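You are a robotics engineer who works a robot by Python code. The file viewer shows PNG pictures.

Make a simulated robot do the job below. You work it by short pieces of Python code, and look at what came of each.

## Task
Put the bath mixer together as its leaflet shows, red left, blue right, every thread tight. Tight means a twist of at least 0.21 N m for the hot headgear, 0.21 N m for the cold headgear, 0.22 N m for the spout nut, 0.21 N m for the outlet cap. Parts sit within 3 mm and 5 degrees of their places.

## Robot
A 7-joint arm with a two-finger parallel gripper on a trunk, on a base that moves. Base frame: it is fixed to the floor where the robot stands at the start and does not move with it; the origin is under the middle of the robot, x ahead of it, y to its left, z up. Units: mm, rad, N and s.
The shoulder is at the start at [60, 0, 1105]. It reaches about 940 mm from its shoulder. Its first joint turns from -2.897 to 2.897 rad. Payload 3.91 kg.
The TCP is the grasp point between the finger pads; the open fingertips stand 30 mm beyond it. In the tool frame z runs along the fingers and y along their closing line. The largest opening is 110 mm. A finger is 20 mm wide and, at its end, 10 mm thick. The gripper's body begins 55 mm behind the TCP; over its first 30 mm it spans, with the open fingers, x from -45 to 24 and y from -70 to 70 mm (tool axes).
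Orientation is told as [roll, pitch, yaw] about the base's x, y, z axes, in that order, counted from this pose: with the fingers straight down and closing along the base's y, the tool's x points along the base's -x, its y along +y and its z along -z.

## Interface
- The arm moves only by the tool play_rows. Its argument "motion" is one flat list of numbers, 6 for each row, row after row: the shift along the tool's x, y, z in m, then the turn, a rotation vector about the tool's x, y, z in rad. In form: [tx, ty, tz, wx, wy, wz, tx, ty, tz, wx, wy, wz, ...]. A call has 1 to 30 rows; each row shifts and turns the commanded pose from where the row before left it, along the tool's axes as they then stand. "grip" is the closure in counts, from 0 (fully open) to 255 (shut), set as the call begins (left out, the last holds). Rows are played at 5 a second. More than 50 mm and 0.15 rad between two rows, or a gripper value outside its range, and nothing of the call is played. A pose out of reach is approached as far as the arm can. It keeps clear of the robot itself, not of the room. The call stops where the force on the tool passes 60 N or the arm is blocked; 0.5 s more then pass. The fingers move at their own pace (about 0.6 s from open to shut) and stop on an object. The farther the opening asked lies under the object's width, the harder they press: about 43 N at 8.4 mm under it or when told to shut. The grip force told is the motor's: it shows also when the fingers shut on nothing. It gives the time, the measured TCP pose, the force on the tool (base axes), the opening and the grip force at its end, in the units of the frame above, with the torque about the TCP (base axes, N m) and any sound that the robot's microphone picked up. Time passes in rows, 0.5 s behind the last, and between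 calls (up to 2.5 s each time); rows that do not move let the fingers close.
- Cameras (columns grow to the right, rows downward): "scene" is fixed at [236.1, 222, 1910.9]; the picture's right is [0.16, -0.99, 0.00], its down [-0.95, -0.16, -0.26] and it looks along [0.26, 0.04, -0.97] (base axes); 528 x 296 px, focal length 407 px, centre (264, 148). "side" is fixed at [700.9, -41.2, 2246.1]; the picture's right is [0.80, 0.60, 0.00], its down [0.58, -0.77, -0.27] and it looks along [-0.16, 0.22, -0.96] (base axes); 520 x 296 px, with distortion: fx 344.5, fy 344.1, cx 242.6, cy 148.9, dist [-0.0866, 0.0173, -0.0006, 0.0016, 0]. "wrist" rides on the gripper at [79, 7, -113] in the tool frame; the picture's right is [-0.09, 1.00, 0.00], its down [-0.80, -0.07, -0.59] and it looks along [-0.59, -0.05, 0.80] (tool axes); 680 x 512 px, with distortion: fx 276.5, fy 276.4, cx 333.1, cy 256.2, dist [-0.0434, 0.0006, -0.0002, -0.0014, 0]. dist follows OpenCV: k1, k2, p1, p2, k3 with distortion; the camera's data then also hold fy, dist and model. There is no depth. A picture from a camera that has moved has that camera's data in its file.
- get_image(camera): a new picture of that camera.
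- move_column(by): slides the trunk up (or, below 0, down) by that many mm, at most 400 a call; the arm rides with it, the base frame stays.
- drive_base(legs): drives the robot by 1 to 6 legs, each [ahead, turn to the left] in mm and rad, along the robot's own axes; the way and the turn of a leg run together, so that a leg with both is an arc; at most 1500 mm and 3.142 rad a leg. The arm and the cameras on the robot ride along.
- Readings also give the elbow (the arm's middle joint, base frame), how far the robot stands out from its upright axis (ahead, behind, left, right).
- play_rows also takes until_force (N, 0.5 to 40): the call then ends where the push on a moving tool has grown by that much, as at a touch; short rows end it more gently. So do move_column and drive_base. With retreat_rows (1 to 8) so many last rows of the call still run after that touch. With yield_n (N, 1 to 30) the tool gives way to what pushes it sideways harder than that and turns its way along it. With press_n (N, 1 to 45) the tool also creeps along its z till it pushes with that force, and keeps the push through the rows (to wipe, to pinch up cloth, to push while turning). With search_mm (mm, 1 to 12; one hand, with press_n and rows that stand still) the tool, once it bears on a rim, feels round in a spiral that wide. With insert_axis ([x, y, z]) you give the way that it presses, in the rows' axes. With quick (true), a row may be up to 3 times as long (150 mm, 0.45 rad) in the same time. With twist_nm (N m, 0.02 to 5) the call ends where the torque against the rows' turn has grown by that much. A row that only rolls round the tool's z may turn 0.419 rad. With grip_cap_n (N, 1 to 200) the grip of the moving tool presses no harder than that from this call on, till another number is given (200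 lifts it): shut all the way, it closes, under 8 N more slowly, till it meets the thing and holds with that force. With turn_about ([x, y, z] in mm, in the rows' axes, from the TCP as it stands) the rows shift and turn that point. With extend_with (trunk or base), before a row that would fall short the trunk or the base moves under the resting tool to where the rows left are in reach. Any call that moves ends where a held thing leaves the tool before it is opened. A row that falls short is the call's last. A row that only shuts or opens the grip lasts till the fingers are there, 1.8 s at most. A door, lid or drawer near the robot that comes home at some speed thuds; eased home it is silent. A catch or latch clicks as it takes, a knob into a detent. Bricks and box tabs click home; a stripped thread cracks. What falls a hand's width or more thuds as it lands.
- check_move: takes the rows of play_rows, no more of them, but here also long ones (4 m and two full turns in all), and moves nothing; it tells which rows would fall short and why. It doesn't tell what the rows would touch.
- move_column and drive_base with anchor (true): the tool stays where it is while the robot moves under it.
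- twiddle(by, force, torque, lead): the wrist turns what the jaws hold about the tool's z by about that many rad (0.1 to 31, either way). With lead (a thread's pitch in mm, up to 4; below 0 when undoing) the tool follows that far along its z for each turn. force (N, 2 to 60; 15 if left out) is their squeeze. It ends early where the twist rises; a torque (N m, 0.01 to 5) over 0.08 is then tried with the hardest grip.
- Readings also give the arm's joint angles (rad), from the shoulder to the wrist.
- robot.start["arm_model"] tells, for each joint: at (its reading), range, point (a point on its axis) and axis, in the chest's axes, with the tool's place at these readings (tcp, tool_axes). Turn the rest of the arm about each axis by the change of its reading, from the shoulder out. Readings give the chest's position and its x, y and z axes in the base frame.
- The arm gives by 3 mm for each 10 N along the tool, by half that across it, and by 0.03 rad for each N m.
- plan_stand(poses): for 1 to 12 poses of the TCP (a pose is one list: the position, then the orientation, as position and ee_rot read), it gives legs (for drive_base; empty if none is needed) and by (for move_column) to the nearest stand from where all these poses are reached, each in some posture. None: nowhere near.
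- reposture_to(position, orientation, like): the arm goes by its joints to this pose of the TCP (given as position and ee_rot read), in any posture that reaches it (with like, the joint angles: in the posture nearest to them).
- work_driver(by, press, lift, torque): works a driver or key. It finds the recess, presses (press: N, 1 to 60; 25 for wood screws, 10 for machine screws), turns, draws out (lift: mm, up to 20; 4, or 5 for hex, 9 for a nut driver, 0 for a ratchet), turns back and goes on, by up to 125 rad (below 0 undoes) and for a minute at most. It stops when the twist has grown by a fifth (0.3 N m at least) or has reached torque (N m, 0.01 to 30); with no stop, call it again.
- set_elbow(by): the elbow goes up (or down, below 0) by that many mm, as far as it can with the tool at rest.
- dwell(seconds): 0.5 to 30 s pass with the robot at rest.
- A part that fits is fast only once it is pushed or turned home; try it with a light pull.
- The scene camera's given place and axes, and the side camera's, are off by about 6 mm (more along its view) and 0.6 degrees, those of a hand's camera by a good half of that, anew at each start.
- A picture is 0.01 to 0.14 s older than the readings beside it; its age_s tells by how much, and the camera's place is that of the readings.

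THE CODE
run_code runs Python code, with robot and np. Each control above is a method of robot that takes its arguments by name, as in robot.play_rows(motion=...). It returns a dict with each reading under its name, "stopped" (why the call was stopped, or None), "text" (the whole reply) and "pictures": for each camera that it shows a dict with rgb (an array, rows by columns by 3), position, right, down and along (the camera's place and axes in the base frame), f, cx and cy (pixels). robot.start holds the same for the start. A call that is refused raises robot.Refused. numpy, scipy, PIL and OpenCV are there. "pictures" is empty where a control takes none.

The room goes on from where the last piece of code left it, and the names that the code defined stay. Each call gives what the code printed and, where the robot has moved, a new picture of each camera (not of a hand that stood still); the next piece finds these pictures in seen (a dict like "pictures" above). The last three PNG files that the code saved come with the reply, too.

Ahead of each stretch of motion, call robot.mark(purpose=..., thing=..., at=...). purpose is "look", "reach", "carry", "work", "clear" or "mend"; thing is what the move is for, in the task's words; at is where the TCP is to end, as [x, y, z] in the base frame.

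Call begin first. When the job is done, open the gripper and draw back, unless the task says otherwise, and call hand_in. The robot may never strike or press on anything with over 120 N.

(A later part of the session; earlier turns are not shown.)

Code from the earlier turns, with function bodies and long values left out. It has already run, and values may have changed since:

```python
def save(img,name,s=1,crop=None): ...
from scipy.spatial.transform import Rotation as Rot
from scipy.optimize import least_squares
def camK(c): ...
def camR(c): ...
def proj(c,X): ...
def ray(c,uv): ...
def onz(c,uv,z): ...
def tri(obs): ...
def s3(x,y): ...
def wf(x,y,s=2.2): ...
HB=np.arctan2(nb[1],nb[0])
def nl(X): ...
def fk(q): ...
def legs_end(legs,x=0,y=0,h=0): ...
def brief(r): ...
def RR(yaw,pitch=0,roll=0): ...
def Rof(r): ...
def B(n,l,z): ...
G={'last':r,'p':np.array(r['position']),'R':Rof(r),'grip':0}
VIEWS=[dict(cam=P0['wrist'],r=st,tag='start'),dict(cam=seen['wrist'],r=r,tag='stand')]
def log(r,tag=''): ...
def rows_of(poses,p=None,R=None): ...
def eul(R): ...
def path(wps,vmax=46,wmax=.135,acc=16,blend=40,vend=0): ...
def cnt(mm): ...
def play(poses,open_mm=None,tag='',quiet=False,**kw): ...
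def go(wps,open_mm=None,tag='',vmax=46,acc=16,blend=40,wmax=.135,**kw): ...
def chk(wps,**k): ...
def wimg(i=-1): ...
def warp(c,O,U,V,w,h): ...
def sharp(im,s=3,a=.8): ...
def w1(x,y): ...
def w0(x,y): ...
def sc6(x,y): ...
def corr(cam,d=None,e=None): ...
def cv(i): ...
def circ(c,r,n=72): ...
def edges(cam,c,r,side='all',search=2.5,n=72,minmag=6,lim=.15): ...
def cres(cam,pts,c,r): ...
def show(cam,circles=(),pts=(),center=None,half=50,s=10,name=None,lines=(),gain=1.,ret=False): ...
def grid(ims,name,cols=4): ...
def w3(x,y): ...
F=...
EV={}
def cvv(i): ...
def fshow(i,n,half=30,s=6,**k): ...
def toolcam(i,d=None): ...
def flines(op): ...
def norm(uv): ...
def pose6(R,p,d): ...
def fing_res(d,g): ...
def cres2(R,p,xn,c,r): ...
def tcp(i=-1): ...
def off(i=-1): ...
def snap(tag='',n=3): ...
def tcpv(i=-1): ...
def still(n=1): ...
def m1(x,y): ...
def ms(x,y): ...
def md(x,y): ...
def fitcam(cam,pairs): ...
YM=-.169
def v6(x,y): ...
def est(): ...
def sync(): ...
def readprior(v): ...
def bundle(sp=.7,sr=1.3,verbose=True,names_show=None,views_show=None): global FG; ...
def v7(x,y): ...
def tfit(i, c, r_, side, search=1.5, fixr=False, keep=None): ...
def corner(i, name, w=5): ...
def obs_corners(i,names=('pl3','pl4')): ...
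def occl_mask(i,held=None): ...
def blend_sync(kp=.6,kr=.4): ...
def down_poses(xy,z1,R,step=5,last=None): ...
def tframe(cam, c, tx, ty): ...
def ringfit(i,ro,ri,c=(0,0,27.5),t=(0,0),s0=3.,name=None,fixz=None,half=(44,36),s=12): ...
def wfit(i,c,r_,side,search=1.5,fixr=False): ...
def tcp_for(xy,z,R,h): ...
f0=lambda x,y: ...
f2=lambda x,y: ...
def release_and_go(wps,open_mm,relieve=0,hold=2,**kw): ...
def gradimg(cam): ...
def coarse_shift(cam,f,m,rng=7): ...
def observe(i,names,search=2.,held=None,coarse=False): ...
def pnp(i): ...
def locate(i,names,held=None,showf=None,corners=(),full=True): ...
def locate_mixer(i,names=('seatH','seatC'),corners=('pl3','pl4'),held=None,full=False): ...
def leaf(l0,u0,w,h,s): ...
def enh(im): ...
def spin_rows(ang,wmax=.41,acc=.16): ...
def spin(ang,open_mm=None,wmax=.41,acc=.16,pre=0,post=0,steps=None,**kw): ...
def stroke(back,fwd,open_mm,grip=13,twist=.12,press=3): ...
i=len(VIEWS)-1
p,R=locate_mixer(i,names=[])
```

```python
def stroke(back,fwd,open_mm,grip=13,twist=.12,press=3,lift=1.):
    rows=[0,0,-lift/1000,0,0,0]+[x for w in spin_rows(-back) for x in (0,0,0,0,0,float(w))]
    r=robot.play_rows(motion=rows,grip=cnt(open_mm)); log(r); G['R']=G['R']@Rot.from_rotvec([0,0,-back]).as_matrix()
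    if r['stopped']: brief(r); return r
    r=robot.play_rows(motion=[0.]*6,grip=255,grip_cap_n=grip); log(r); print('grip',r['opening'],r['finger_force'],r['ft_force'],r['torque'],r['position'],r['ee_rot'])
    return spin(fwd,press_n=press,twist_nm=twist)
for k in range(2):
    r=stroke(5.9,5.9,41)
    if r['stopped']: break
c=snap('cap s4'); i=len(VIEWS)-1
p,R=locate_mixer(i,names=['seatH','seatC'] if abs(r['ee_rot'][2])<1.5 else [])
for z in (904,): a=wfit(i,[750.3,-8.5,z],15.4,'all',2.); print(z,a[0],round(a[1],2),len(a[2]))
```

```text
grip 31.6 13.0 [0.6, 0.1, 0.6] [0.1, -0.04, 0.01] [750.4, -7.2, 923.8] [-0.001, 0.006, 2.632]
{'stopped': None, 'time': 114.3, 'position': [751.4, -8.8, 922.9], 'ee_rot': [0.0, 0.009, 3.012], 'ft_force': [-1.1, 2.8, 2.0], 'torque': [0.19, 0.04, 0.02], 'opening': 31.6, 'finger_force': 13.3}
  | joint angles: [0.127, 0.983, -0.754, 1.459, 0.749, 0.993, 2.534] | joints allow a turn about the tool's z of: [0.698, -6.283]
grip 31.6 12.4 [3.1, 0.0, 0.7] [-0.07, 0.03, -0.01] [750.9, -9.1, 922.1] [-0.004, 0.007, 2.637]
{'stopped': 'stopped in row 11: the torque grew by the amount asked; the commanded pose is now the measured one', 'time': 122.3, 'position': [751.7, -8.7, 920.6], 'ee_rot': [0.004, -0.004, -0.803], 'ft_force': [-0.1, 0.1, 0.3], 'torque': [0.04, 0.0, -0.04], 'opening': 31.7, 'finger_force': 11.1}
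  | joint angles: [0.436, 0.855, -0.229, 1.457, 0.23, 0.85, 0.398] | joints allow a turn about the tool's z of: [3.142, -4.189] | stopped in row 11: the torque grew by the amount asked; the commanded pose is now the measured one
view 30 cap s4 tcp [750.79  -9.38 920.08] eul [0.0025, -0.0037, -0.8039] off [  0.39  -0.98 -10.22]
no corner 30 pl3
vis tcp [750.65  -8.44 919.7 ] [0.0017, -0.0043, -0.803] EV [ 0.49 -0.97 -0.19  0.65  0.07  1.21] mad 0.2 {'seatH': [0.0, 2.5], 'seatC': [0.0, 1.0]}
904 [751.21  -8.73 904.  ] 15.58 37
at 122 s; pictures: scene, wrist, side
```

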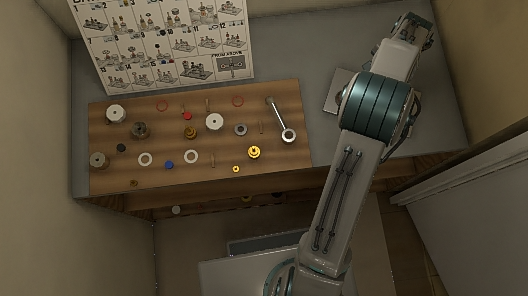

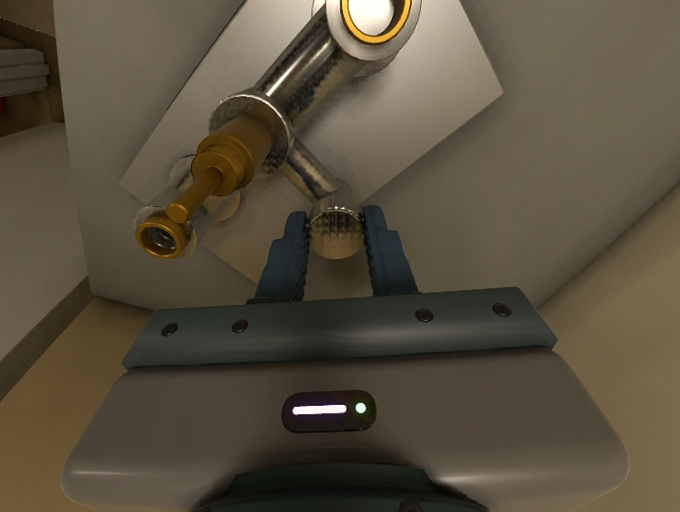

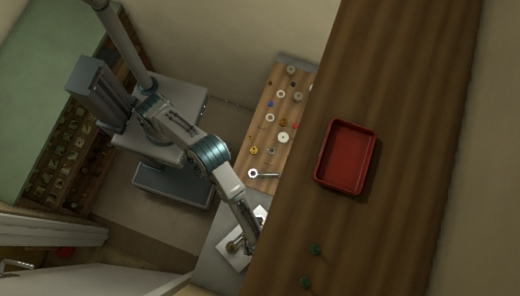

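```python
G['p']=p.copy(); G['R']=RR(eul(R)[2])
y0=G['last']['ee_rot'][2]
r=spin(0,steps=[0]+[.03]*22,twist_nm=.30,grip_cap_n=24,open_mm=0)
print('turned',y0-r['ee_rot'][2])
```

```text
{'stopped': 'stopped in row 23: the torque grew by the amount asked; the commanded pose is now the measured one', 'time': 131.2, 'position': [749.7, -10.0, 919.3], 'ee_rot': [0.002, 0.001, -1.457], 'ft_force': [-1.1, 0.9, 1.9], 'torque': [-0.06, 0.11, -0.02], 'opening': 31.2, 'finger_force': 24.5}
  | joint angles: [0.344, 0.88, -0.38, 1.456, 0.38, 0.878, 0.949] | joints allow a turn about the tool's z of: [2.443, -4.887] | stopped in row 23: the torque grew by the amount asked; the commanded pose is now the measured one
turned 0.654
at 131 s; pictures: scene, wrist, side
```

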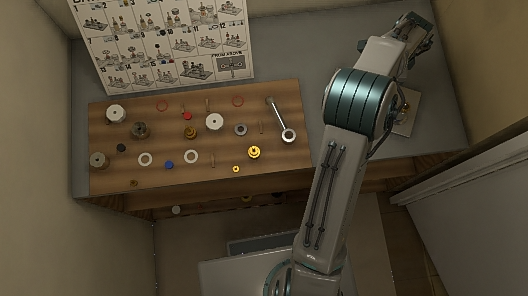

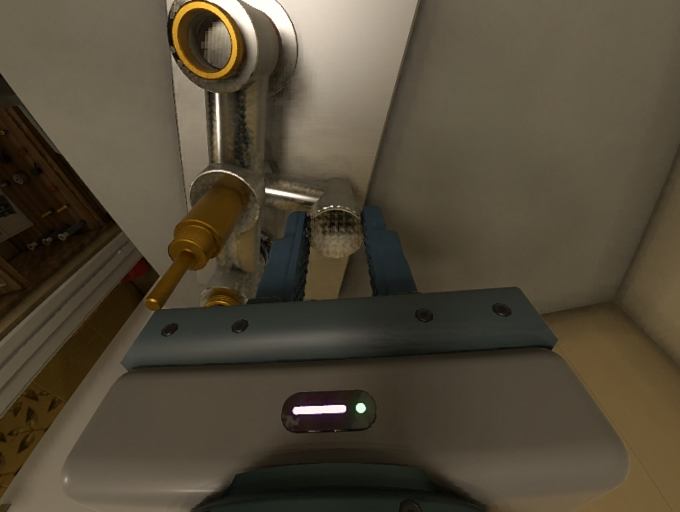

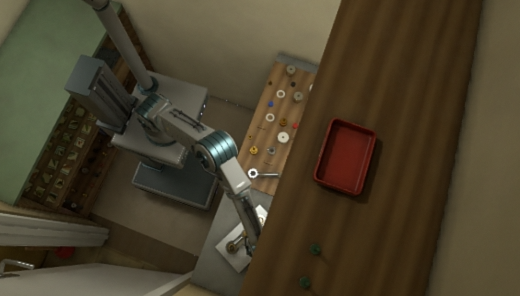

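```python
G['p']=np.array([750.4,-8.7,919.5]); G['R']=RR(-1.457)
r=spin(0,steps=[.025,.025])
c=snap('cap tight'); i=len(VIEWS)-1
p,R=locate_mixer(i,names=['seatH'],corners=())
a=wfit(i,[750.3,-8.5,904.5],15.4,'all',2.); print(a[0],round(a[1],2),len(a[2]))
```

```text
{'stopped': None, 'time': 132.5, 'position': [749.7, -10.0, 919.3], 'ee_rot': [0.004, 0.0, -1.498], 'ft_force': [-0.2, 0.0, 0.4], 'torque': [-0.06, -0.03, 0.1], 'opening': 31.2, 'finger_force': 24.4}
  | joint angles: [0.337, 0.88, -0.391, 1.456, 0.391, 0.88, 0.983] | joints allow a turn about the tool's z of: [2.443, -4.887]
view 31 cap tight tcp [749.36  -9.85 917.69] eul [0.0005, -0.0012, -1.4988] off [-1.04 -1.15 -1.81]
vis tcp [750.35  -9.27 918.97] [0.0019, -0.0005, -1.4987] EV [ 0.83  0.39 -1.38 -0.73 -1.12 -0.68] mad 0.11 {'seatH': [-1.0, 2.0]}
[750.48  -8.17 904.5 ] 15.36 33
at 133 s; pictures: scene, wrist, side
```

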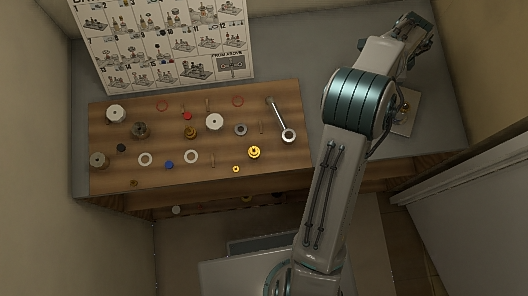

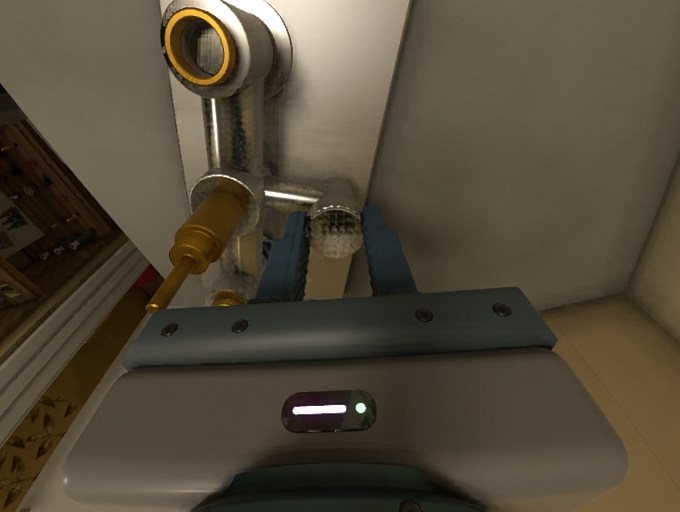

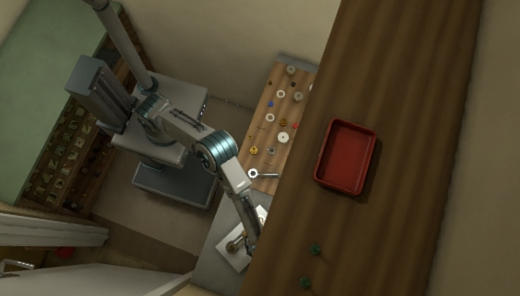

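```python
r0=robot.dwell(seconds=.5); print(r0['torque'],r0['ee_rot'])
y0=r0['ee_rot'][2]
r=spin(0,steps=[.03]*10,twist_nm=.28)
print('turned',y0-r['ee_rot'][2])
```

```text
[0.09, 0.11, 0.05] [0.004, 0.0, -1.498]
{'stopped': 'stopped in row 3: the torque grew by the amount asked; the commanded pose is now the measured one', 'time': 134.0, 'position': [749.6, -10.1, 919.3], 'ee_rot': [0.001, 0.0, -1.54], 'ft_force': [-0.7, 0.7, -0.3], 'torque': [0.0, 0.07, -0.09], 'opening': 31.2, 'finger_force': 24.7}
  | joint angles: [0.332, 0.883, -0.4, 1.454, 0.4, 0.885, 1.019] | joints allow a turn about the tool's z of: [2.269, -4.887] | stopped in row 3: the torque grew by the amount asked; the commanded pose is now the measured one
turned 0.04200000000000004
at 134 s; pictures: scene, wrist, side
```

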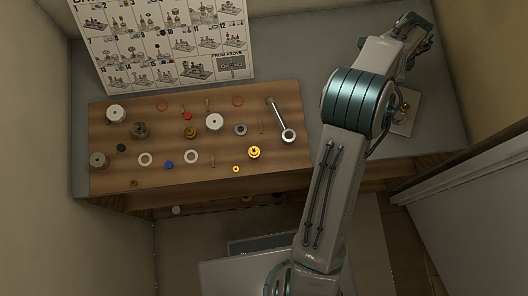

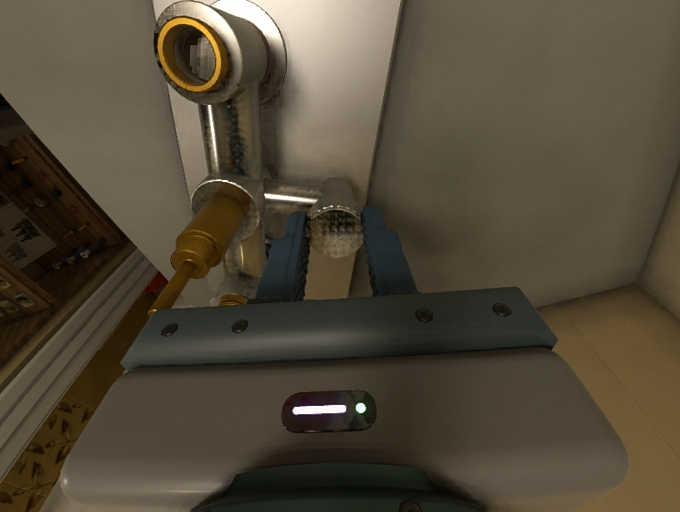

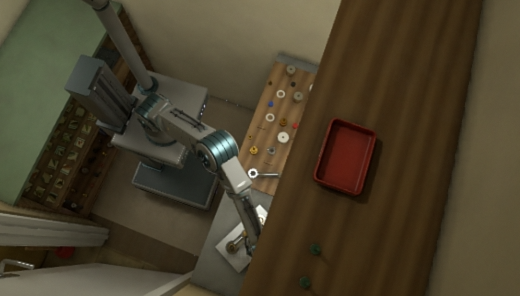

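```python
def blend_sync(kp=.7,kr=.25):
    p,R=est(); i=len(VIEWS)-1
    if VIEWS[-1]['r']['time']==G['last']['time']: R=tcpv(i)[1] if i in EV else Rot.from_matrix([R,tcp(i)[1],tcp(i)[1]]).mean().as_matrix()
    G['p']=G['p']+kp*(p-G['p']); G['R']=Rot.from_rotvec(kr*Rot.from_matrix(R@G['R'].T).as_rotvec()).as_matrix()@G['R']
G['p']=np.array([750.3,-9.3,919.]); G['R']=RR(-1.5405,-.0005,0)
robot.mark(purpose='clear',thing='outlet cap',at=[750,-5,990])
r=release_and_go([(np.array([750.3,-9.3,985]),-1.54)],48,hold=2)
w=F['wB']['c']
G['p']=G['p']+.5*(np.array(r['position'])-G['p'])
robot.mark(purpose='reach',thing='first white washer',at=[w[0],w[1],859])
wp=[(np.array([735,60,1003.]),None),(np.array([520,420,975.]),None),(np.r_[w[:2],930],HB),(np.r_[w[:2],885],HB)]
chk(wp)
r=go(wp,blend=50)
c=snap('wB hover'); i=len(VIEWS)-1
p,R=locate(i,['wB','blue','wA'])
grid([fshow(i,n,44,5,gain=1.2) for n in ['wB','blue','wA']],'b.png',3)
```

```text
{'stopped': None, 'time': 136.6, 'position': [749.6, -10.3, 985.9], 'ee_rot': [0.001, 0.0, -1.54], 'ft_force': [0.6, -0.2, 0.7], 'torque': [0.0, 0.01, 0.02], 'opening': 47.9, 'finger_force': 0.1}
  | joint angles: [0.314, 0.791, -0.433, 1.426, 0.361, 1.004, 1.045] | joints allow a turn about the tool's z of: [2.269, -4.887]
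  meas-cmd [-0.7 -1.   0.9] [ 0. -1.  0.]
every row is in reach
{'stopped': None, 'time': 140.7, 'position': [468.7, 469.2, 886.3], 'ee_rot': [-0.005, 0.0, 0.3], 'ft_force': [-0.2, 1.0, 1.2], 'torque': [0.01, -0.02, 0.01], 'opening': 47.9, 'finger_force': 0.1}
  | joint angles: [-0.48, 0.637, 0.035, 2.047, -0.056, 0.461, 0.595] | joints allow a turn about the tool's z of: [3.491, -4.538]
  meas-cmd [-2.11  0.69  1.3 ] [-4.8 -1.5  2.6]
view 32 wB hover tcp [468.23 468.34 884.97] eul [-0.0045, 0.0009, 0.2976] off [-2.58 -0.17 -0.03]
vis tcp [468.95 468.47 885.77] [-0.0046, 0.0002, 0.2983] EV [-0.08  0.97 -0.22  0.71 -0.39  0.66] mad 0.15 {'wB': [0.5, -1.0], 'blue': [0.5, -1.5], 'wA': [0.5, -1.0]}
  wB [470.65 468.45 830.21] [18.79 11.76] +- [0.28 0.22 0.31] in tool [-1.64 -0.26 55.56]
at 141 s; pictures: scene, wrist, side, b.png
```

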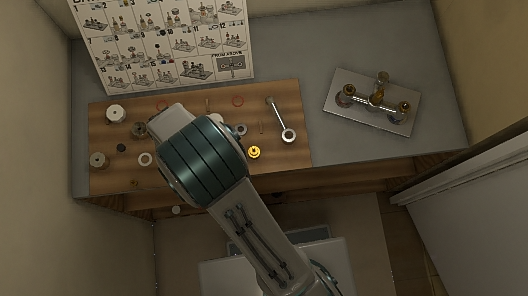

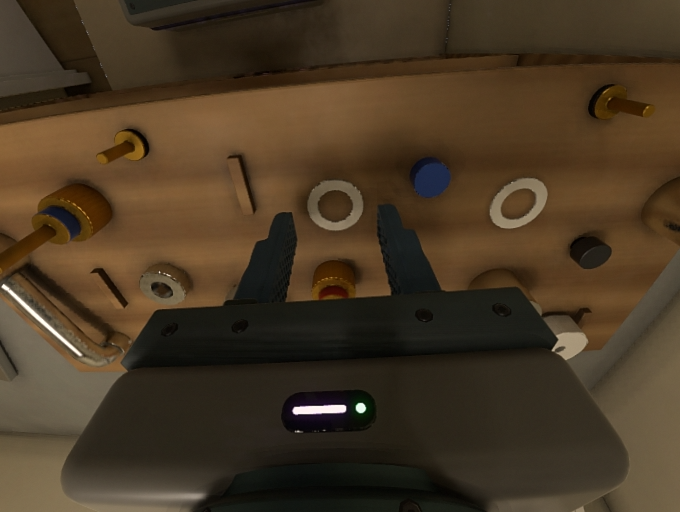

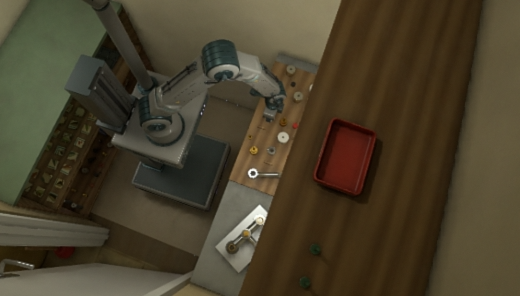

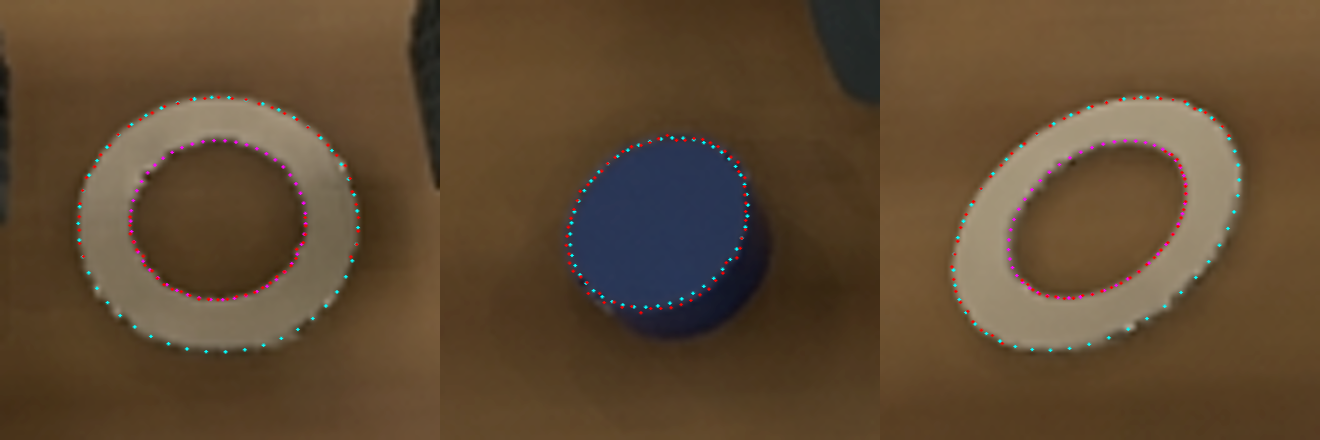

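```python
def touch_board(xy,yaw,open_mm,zt=859.2):
    Rv=RR(yaw)
    ps=down_poses(xy,zt+2.5,Rv)+[(np.r_[xy[:2],z],Rv) for z in zt+np.array([1.2,0,-1,-2,-3,-4,-5])]
    r=play(ps,open_mm=open_mm,until_force=3)
    G['p'][2]=r['position'][2]
    return r
blend_sync(.85,.7); w=F['wB']['c']
r=touch_board(w[:2],HB,43)
c=snap('wB touch'); i=len(VIEWS)-1
p,R=locate(i,['wB','blue','wA'])
```

```text
{'stopped': "stopped in row 7: the force on the tool changed by as much as was asked; the commanded pose now lies on the row's line, as far along as the tool got", 'time': 142.6, 'position': [472.9, 467.5, 860.5], 'ee_rot': [0.003, -0.002, 0.3], 'ft_force': [0.1, 0.3, 0.9], 'torque': [-0.02, -0.03, -0.03], 'opening': 42.8, 'finger_force': 0.1}
  | joint angles: [-0.469, 0.698, 0.037, 2.04, -0.054, 0.4, 0.583] | joints allow a turn about the tool's z of: [3.491, -4.538] | stopped in row 7: the force on the tool changed by as much as was asked; the commanded pose now lies on the row's line, as far along as the tool got
  meas-cmd [ 2.25 -0.95  6.3 ] [ 3.5 -1.   2.6]
view 33 wB touch tcp [471.54 467.49 858.62] eul [0.0041, -0.0019, 0.298] off [ 0.88 -0.95 -1.88]
vis tcp [472.11 467.63 859.35] [0.004, -0.0019, 0.2987] EV [-0.02  0.91 -0.24 -0.01 -0.33  0.58] mad 0.15 {'wB': [0.0, -0.5], 'blue': [0.0, -1.0], 'wA': [-0.5, -0.5]}
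  wB [470.65 468.43 830.22] [18.79 11.77] +- [0.27 0.21 0.31] in tool [ 1.21  1.07 29.14]
at 143 s; pictures: scene, wrist, side
```

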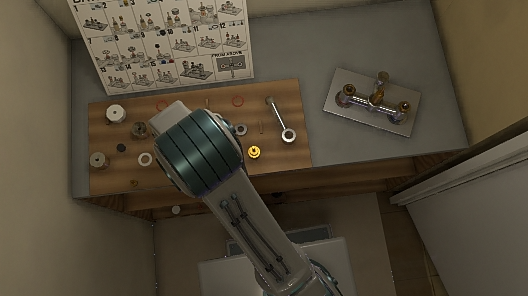

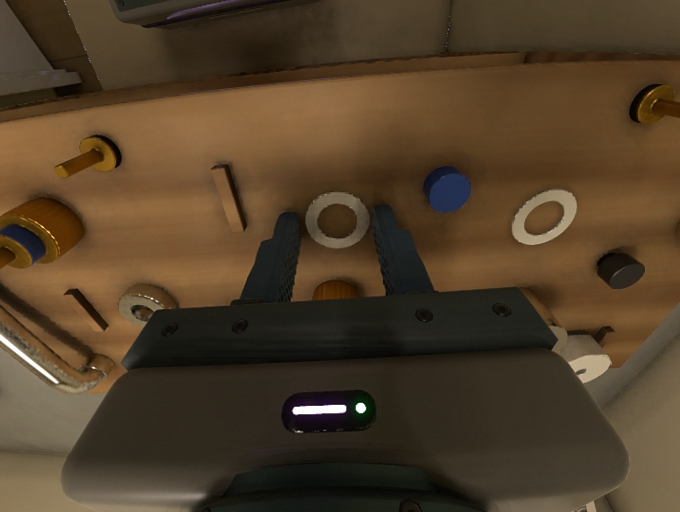

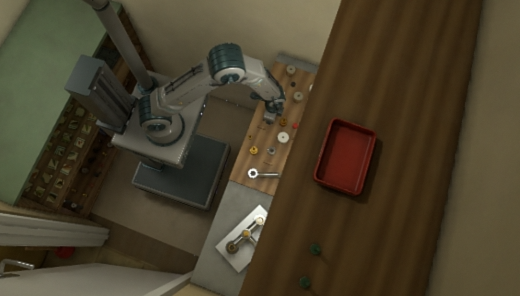

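```python
G['p']=np.array([471.3,468.,859.35]); 
r=play([(G['p']+[-.4,.3,-.4],G['R'])],open_mm=0,grip_cap_n=5)
c=snap('wB shut'); i=len(VIEWS)-1
x=ringfit(i,18.78,11.75,c=(1,0,29.),name='a.png',half=(55,44),s=10)
```

```text
{'stopped': None, 'time': 143.4, 'position': [470.6, 466.9, 859.3], 'ee_rot': [0.003, -0.002, 0.3], 'ft_force': [-0.2, 0.4, 1.9], 'torque': [-0.01, 0.0, 0.01], 'opening': 36.5, 'finger_force': 12.2}
  | joint angles: [-0.473, 0.698, 0.035, 2.042, -0.054, 0.4, 0.586] | joints allow a turn about the tool's z of: [3.491, -4.538]
  meas-cmd [-0.3  -1.4   0.35] [ 3.5 -1.   2.6]
view 34 wB shut tcp [470.78 468.06 859.7 ] eul [0.0013, -0.0014, 0.2977] off [-0.12 -0.24  0.75]
ring c [-0.73 -0.67 29.  ] tilt deg [ 8.51 11.2 ] r [18.78 10.66]
at 143 s; pictures: scene, wrist, side, a.png
```

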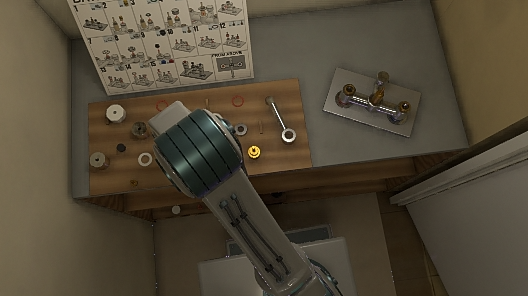

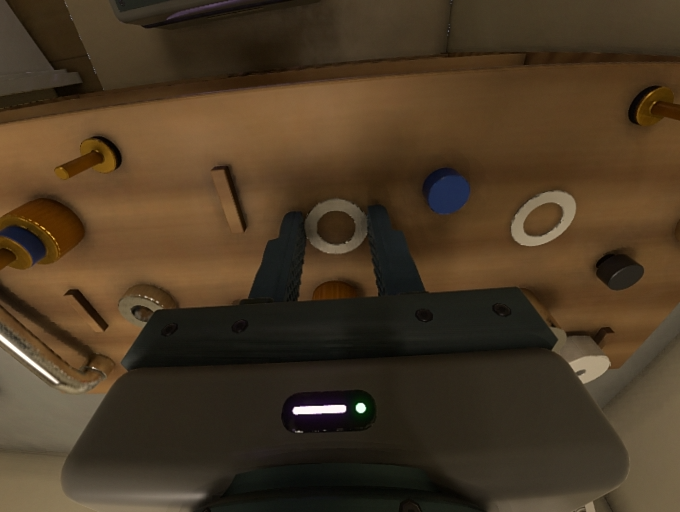

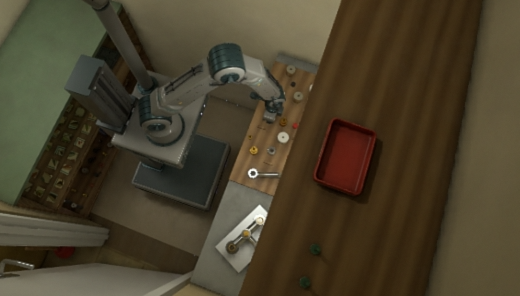

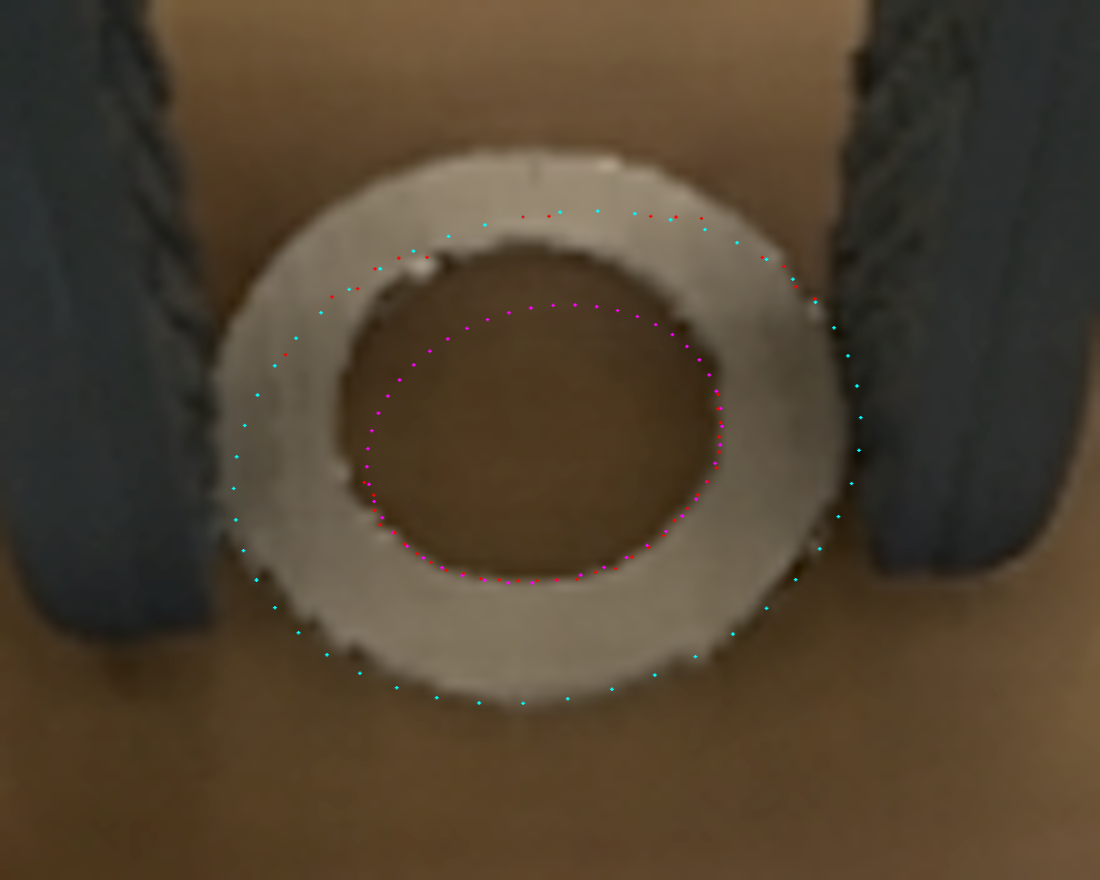

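```python
def ringfit(i,ro,ri,c=(0,0,28.5),t=(0,0),name=None,half=(55,44),s=10,sides=((-1.1,-.35),'near'),zsd=1.6,coarse=True):
    cam=toolcam(i); x=np.r_[c,t,ro,ri].astype(float)
    if coarse:
        sh=coarse_shift(cam,dict(c=np.array(c,float),r=[ro,ri]),occl_mask(i),rng=10); x[:3]=onz(cam,proj(cam,c)[0]+sh,c[2])
    for it,se in enumerate((2.5,2,1.5,1.2,1.)):
        cm=tframe(cam,x[:3],x[3],x[4])
        po=edges(cm,[0,0,0],x[5],sides[0],se,n=70)
        if len(sides)>2: po=np.r_[po,edges(cm,[0,0,0],x[5],sides[2],se,n=70)]
        pi=edges(cm,[0,0,0],x[6],sides[1],se,n=60)
        def res(z):
            cm=tframe(cam,z[:3],z[3],z[4])
            return np.r_[cres(cm,po,[0,0,0],z[5]),cres(cm,pi,[0,0,0],z[6]),(z[5]-ro)*6,(z[6]-ri)*6,(z[2]-c[2])/zsd*.3,z[3]*.5,z[4]*.5]
        x=least_squares(res,x,loss='cauchy',f_scale=.3).x
    cm=tframe(cam,x[:3],x[3],x[4])
    G['im']=show(cm,[([0,0,0],x[5]),([0,0,0],x[6])],[po,pi],center=[0,0,0],half=half,s=s,gain=1.3,name=name)
    print('ring c',x[:3],'tilt deg',np.degrees(x[3:5]),'r',x[5:])
    return x
WS=((-1.1,-.35),'all',(.35,1.1))
x=ringfit(33,18.78,11.75,c=(1,1,29.),sides=WS,name='b.png')
x=ringfit(34,18.78,11.75,c=(-2,0,29.),sides=WS,name='a.png')
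c=snap('wB shut again'); x=ringfit(len(VIEWS)-1,18.78,11.75,c=(-2,0,29.),sides=WS)
```

```text
ring c [ 1.23  0.99 29.08] tilt deg [-0.83 -0.17] r [18.77 11.76]
ring c [-3.4  -0.   29.69] tilt deg [-0.17 -0.68] r [18.79 11.69]
view 35 wB shut again tcp [470.78 468.06 859.7 ] eul [0.0013, -0.0014, 0.2977] off [-0.12 -0.24  0.75]
ring c [-3.19  0.03 29.33] tilt deg [-0.09 -0.4 ] r [18.79 11.67]
at 143 s; pictures: b.png, a.png
```

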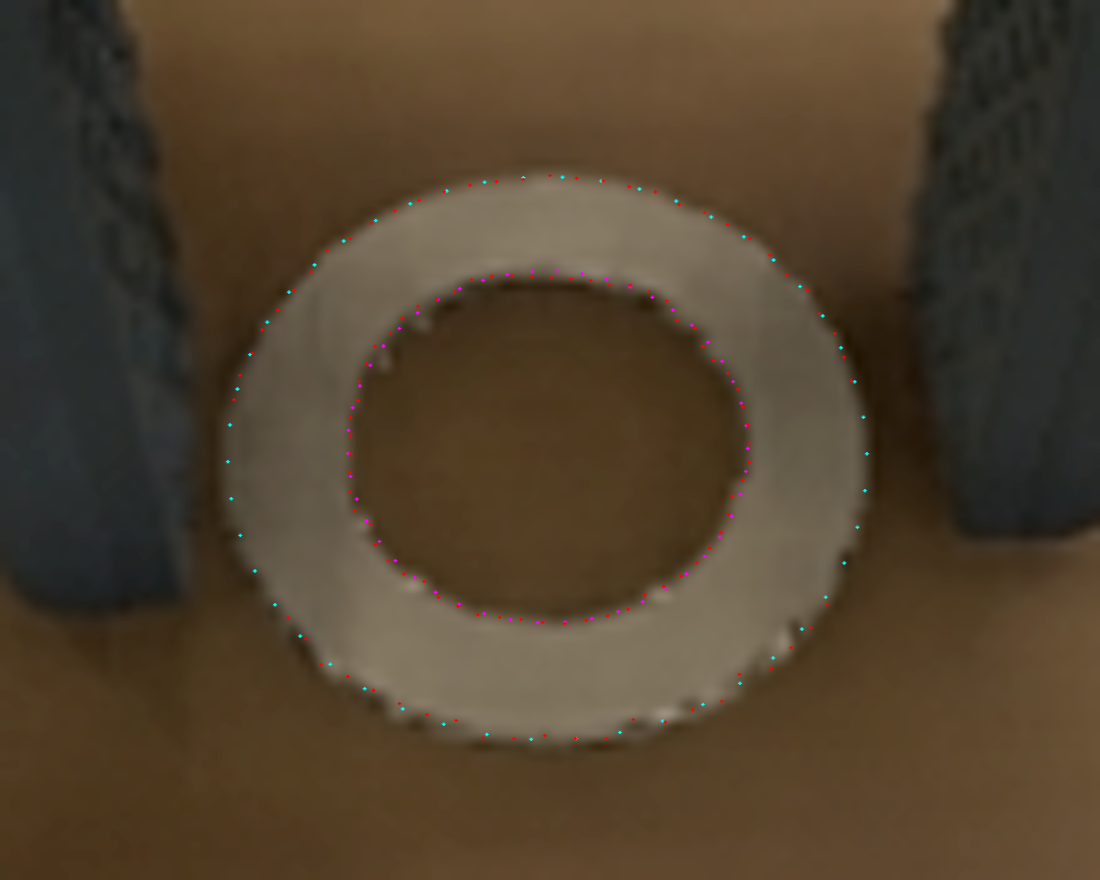

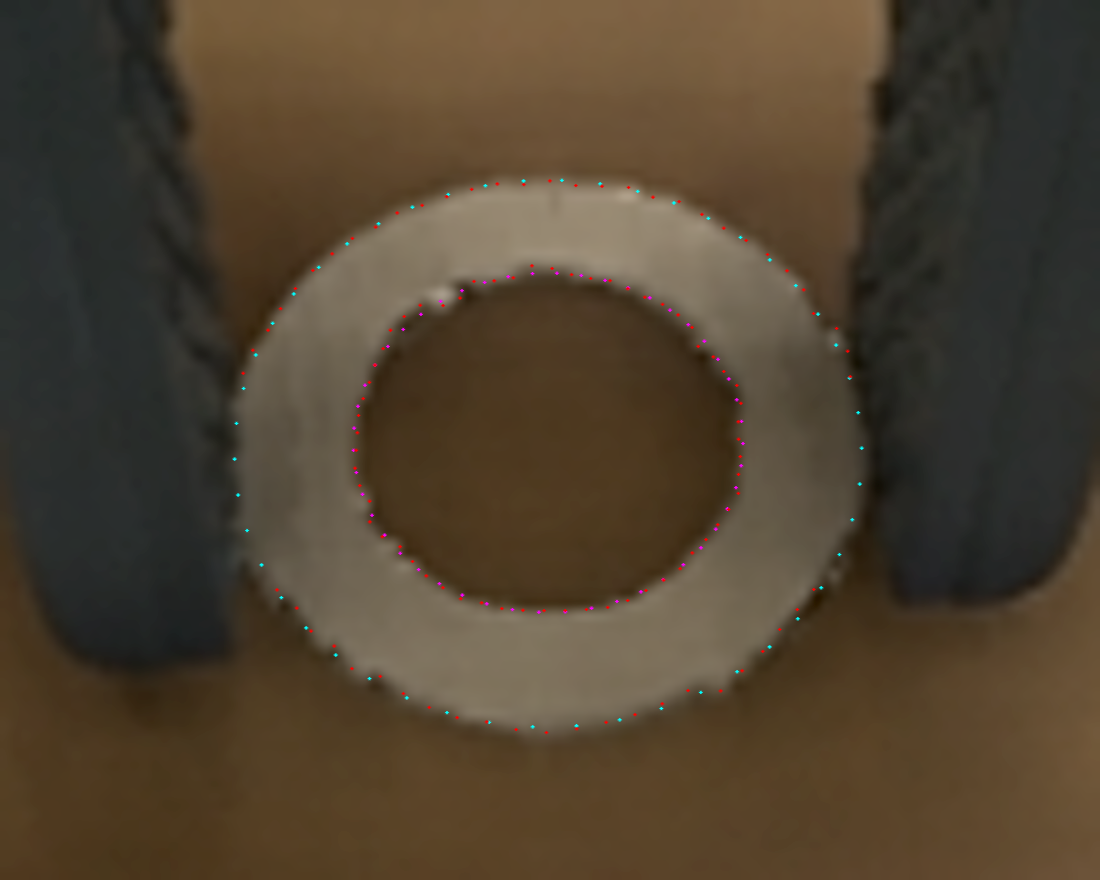

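```python
C0=(F['seatH']['c']+F['seatC']['c'])/2; print(C0)
def post(zs,rs): return [(np.r_[C0[:2],z],r_) for z,r_ in zip(zs,rs)]
cs=post([966.8,938.5,928.5,889],[3.1,8.7,11,20.2])
ims=[show(cvv(k),cs,center=np.r_[C0[:2],zc],half=(64,64),s=6,gain=1.3) for k,zc in ((6,930),(8,935),(30,935),(31,938))]
grid(ims,'a.png',2)
```

```text
[687.42   2.14 907.39]
at 143 s; pictures: a.png
```

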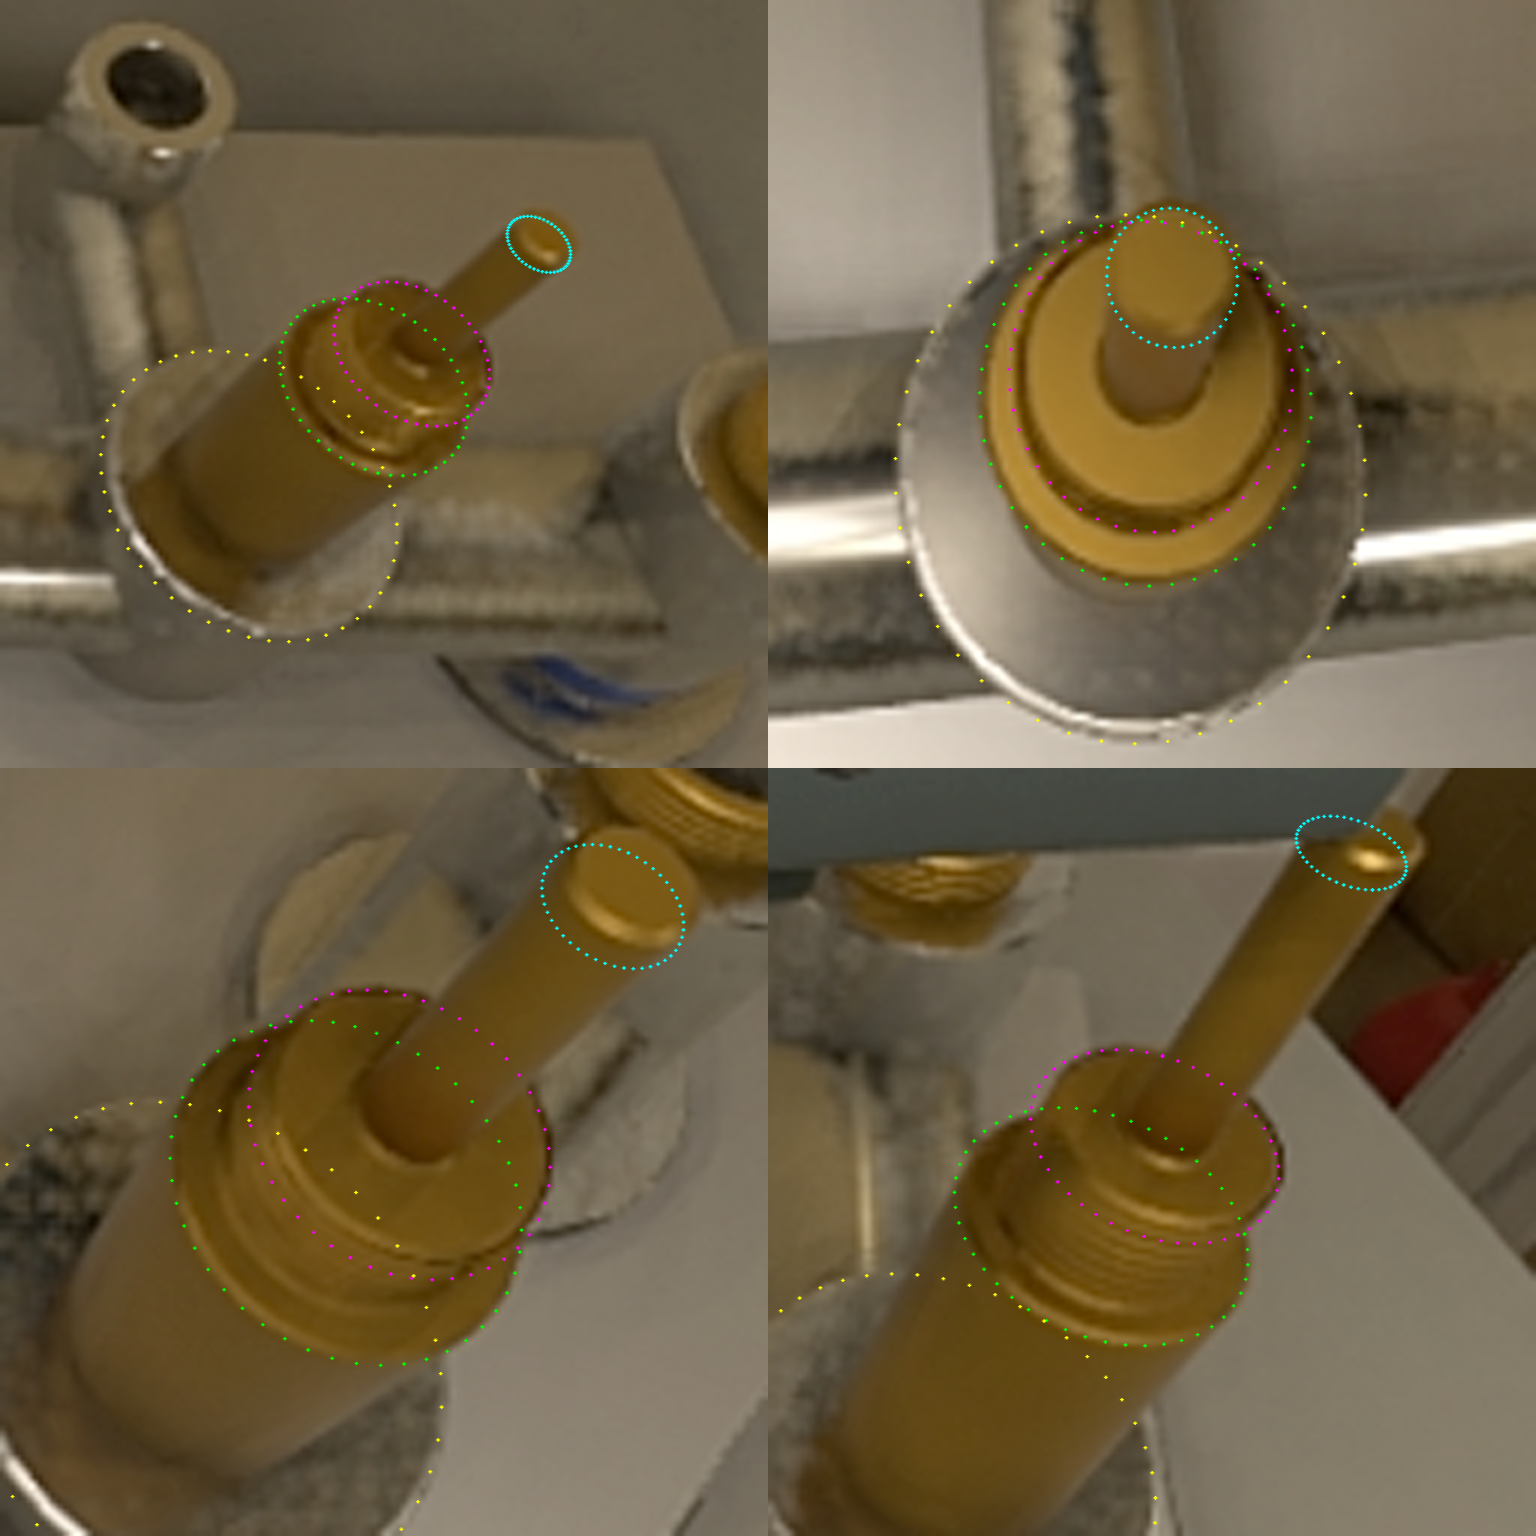

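```python
PC=np.array([687.5,2.1]); H=np.array([-3.,0,29.])
G['R']=Rot.from_rotvec([.0012,-.0007,.0005]).as_matrix()@G['R']
robot.mark(purpose='carry',thing='first white washer onto the centre post',at=[684.5,2.6,921])
tgt=tcp_for(PC,977,RR(YM),H)
r=go([(G['p']+[0,0,105],None),(np.array([620,150,1018.]),None),(np.r_[tgt[:2],1018],YM),(tgt,YM)],blend=24)
c=snap('wB over'); i=len(VIEWS)-1
p,R=locate_mixer(i,corners=('pl1','pl2'),held=(19,28,30),full=True)
x=ringfit(i,18.78,11.75,c=(-3,0,29.),sides=WS)
print('ring world',p+R@x[:3],'post',PC,(F['seatH']['c']+F['seatC']['c'])/2)
def pshow(i,zc=935,name='a.png',half=(110,70),s=7):
    C0=(F['seatH']['c']+F['seatC']['c'])/2
    cs=[(np.r_[C0[:2],z],r_) for z,r_ in zip([968.4,939.5,929,890],[3.,8.7,10.9,20])]+[(F[n]['c'],12) for n in ('seatH','seatC')]
    return show(cvv(i),cs,center=np.r_[C0[:2],zc],half=half,s=s,gain=1.3,name=name)
pshow(i,half=(130,70),s=6);
```

```text
{'stopped': None, 'time': 147.2, 'position': [685.4, 3.4, 975.6], 'ee_rot': [0.002, 0.005, -0.165], 'ft_force': [-0.2, 0.0, -1.0], 'torque': [0.0, -0.02, 0.02], 'opening': 36.6, 'finger_force': 5.1}
  | joint angles: [0.457, 0.623, -0.182, 1.71, 0.145, 0.824, -0.206] | joints allow a turn about the tool's z of: [3.84, -3.665]
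  meas-cmd [ 0.86  0.8  -1.4 ] [2.8 4.6 4. ]
view 36 wB over tcp [685.85   1.78 975.08] eul [0.0003, 0.0027, -0.1643] off [ 1.3  -0.82 -1.92]
vis tcp [686.3    2.9  975.32] [0.0011, 0.0025, -0.1643] EV [ 1.11  0.25 -0.09  0.14 -0.64 -0.48] mad 0.21 {'seatH': [-1.0, -1.0], 'seatC': [-1.0, -1.5]}
ring c [-0.62 -0.06 25.14] tilt deg [2.44 2.07] r [18.79 11.42]
ring world [686.84   2.79 950.18] post [687.5   2.1] [687.42   2.09 907.29]
at 147 s; pictures: scene, wrist, side, a.png
```

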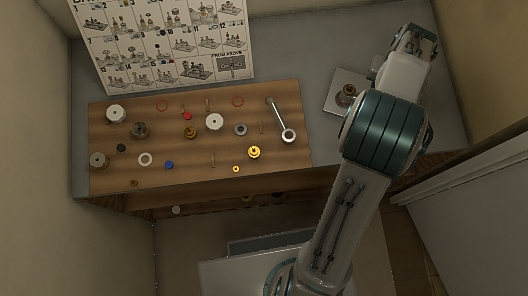

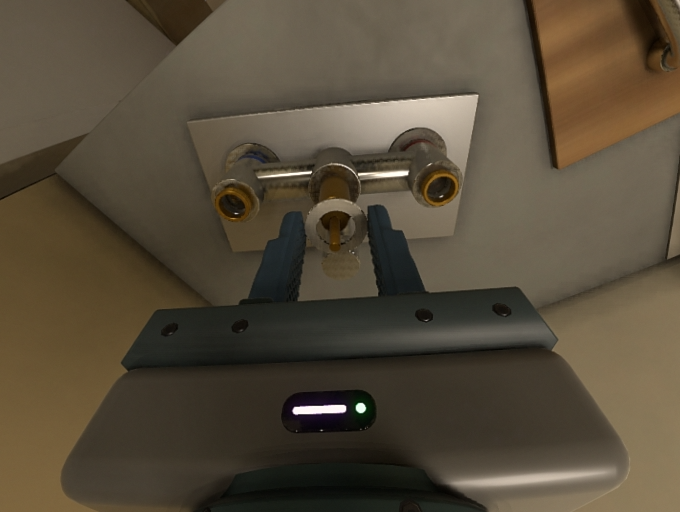

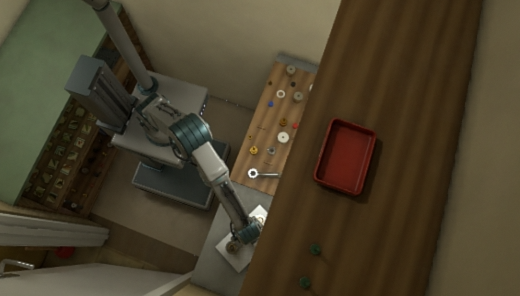

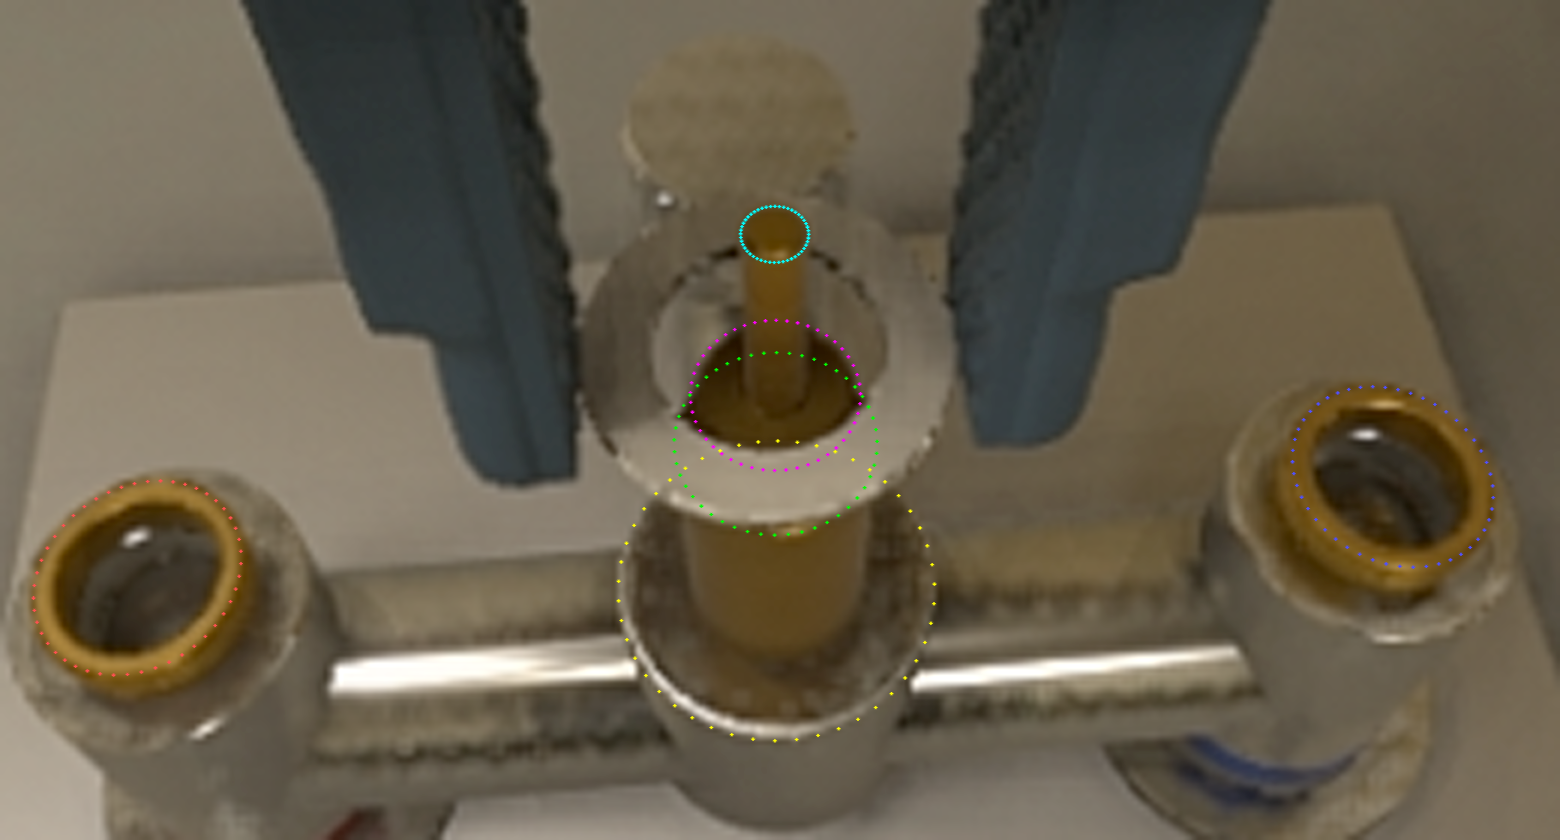

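```python
cs=[([-3.0,0,29.],18.78),([-3.0,0,29.],11.7)]
grid([show(toolcam(k),cs,center=[-3,0,29],half=(42,38),s=9,gain=1.3) for k in (35,36)],'a.png',2)
x=ringfit(36,18.78,11.7,c=(-3,0,29.),sides=((.3,1.1),'all'),zsd=.1,coarse=False)
print('ring world',p+R@x[:3])
```

```text
ring c [-2.88 -0.25 28.99] tilt deg [3.32 1.7 ] r [19.25 11.71]
ring world [689.04   2.23 946.32]
at 147 s; pictures: a.png
```

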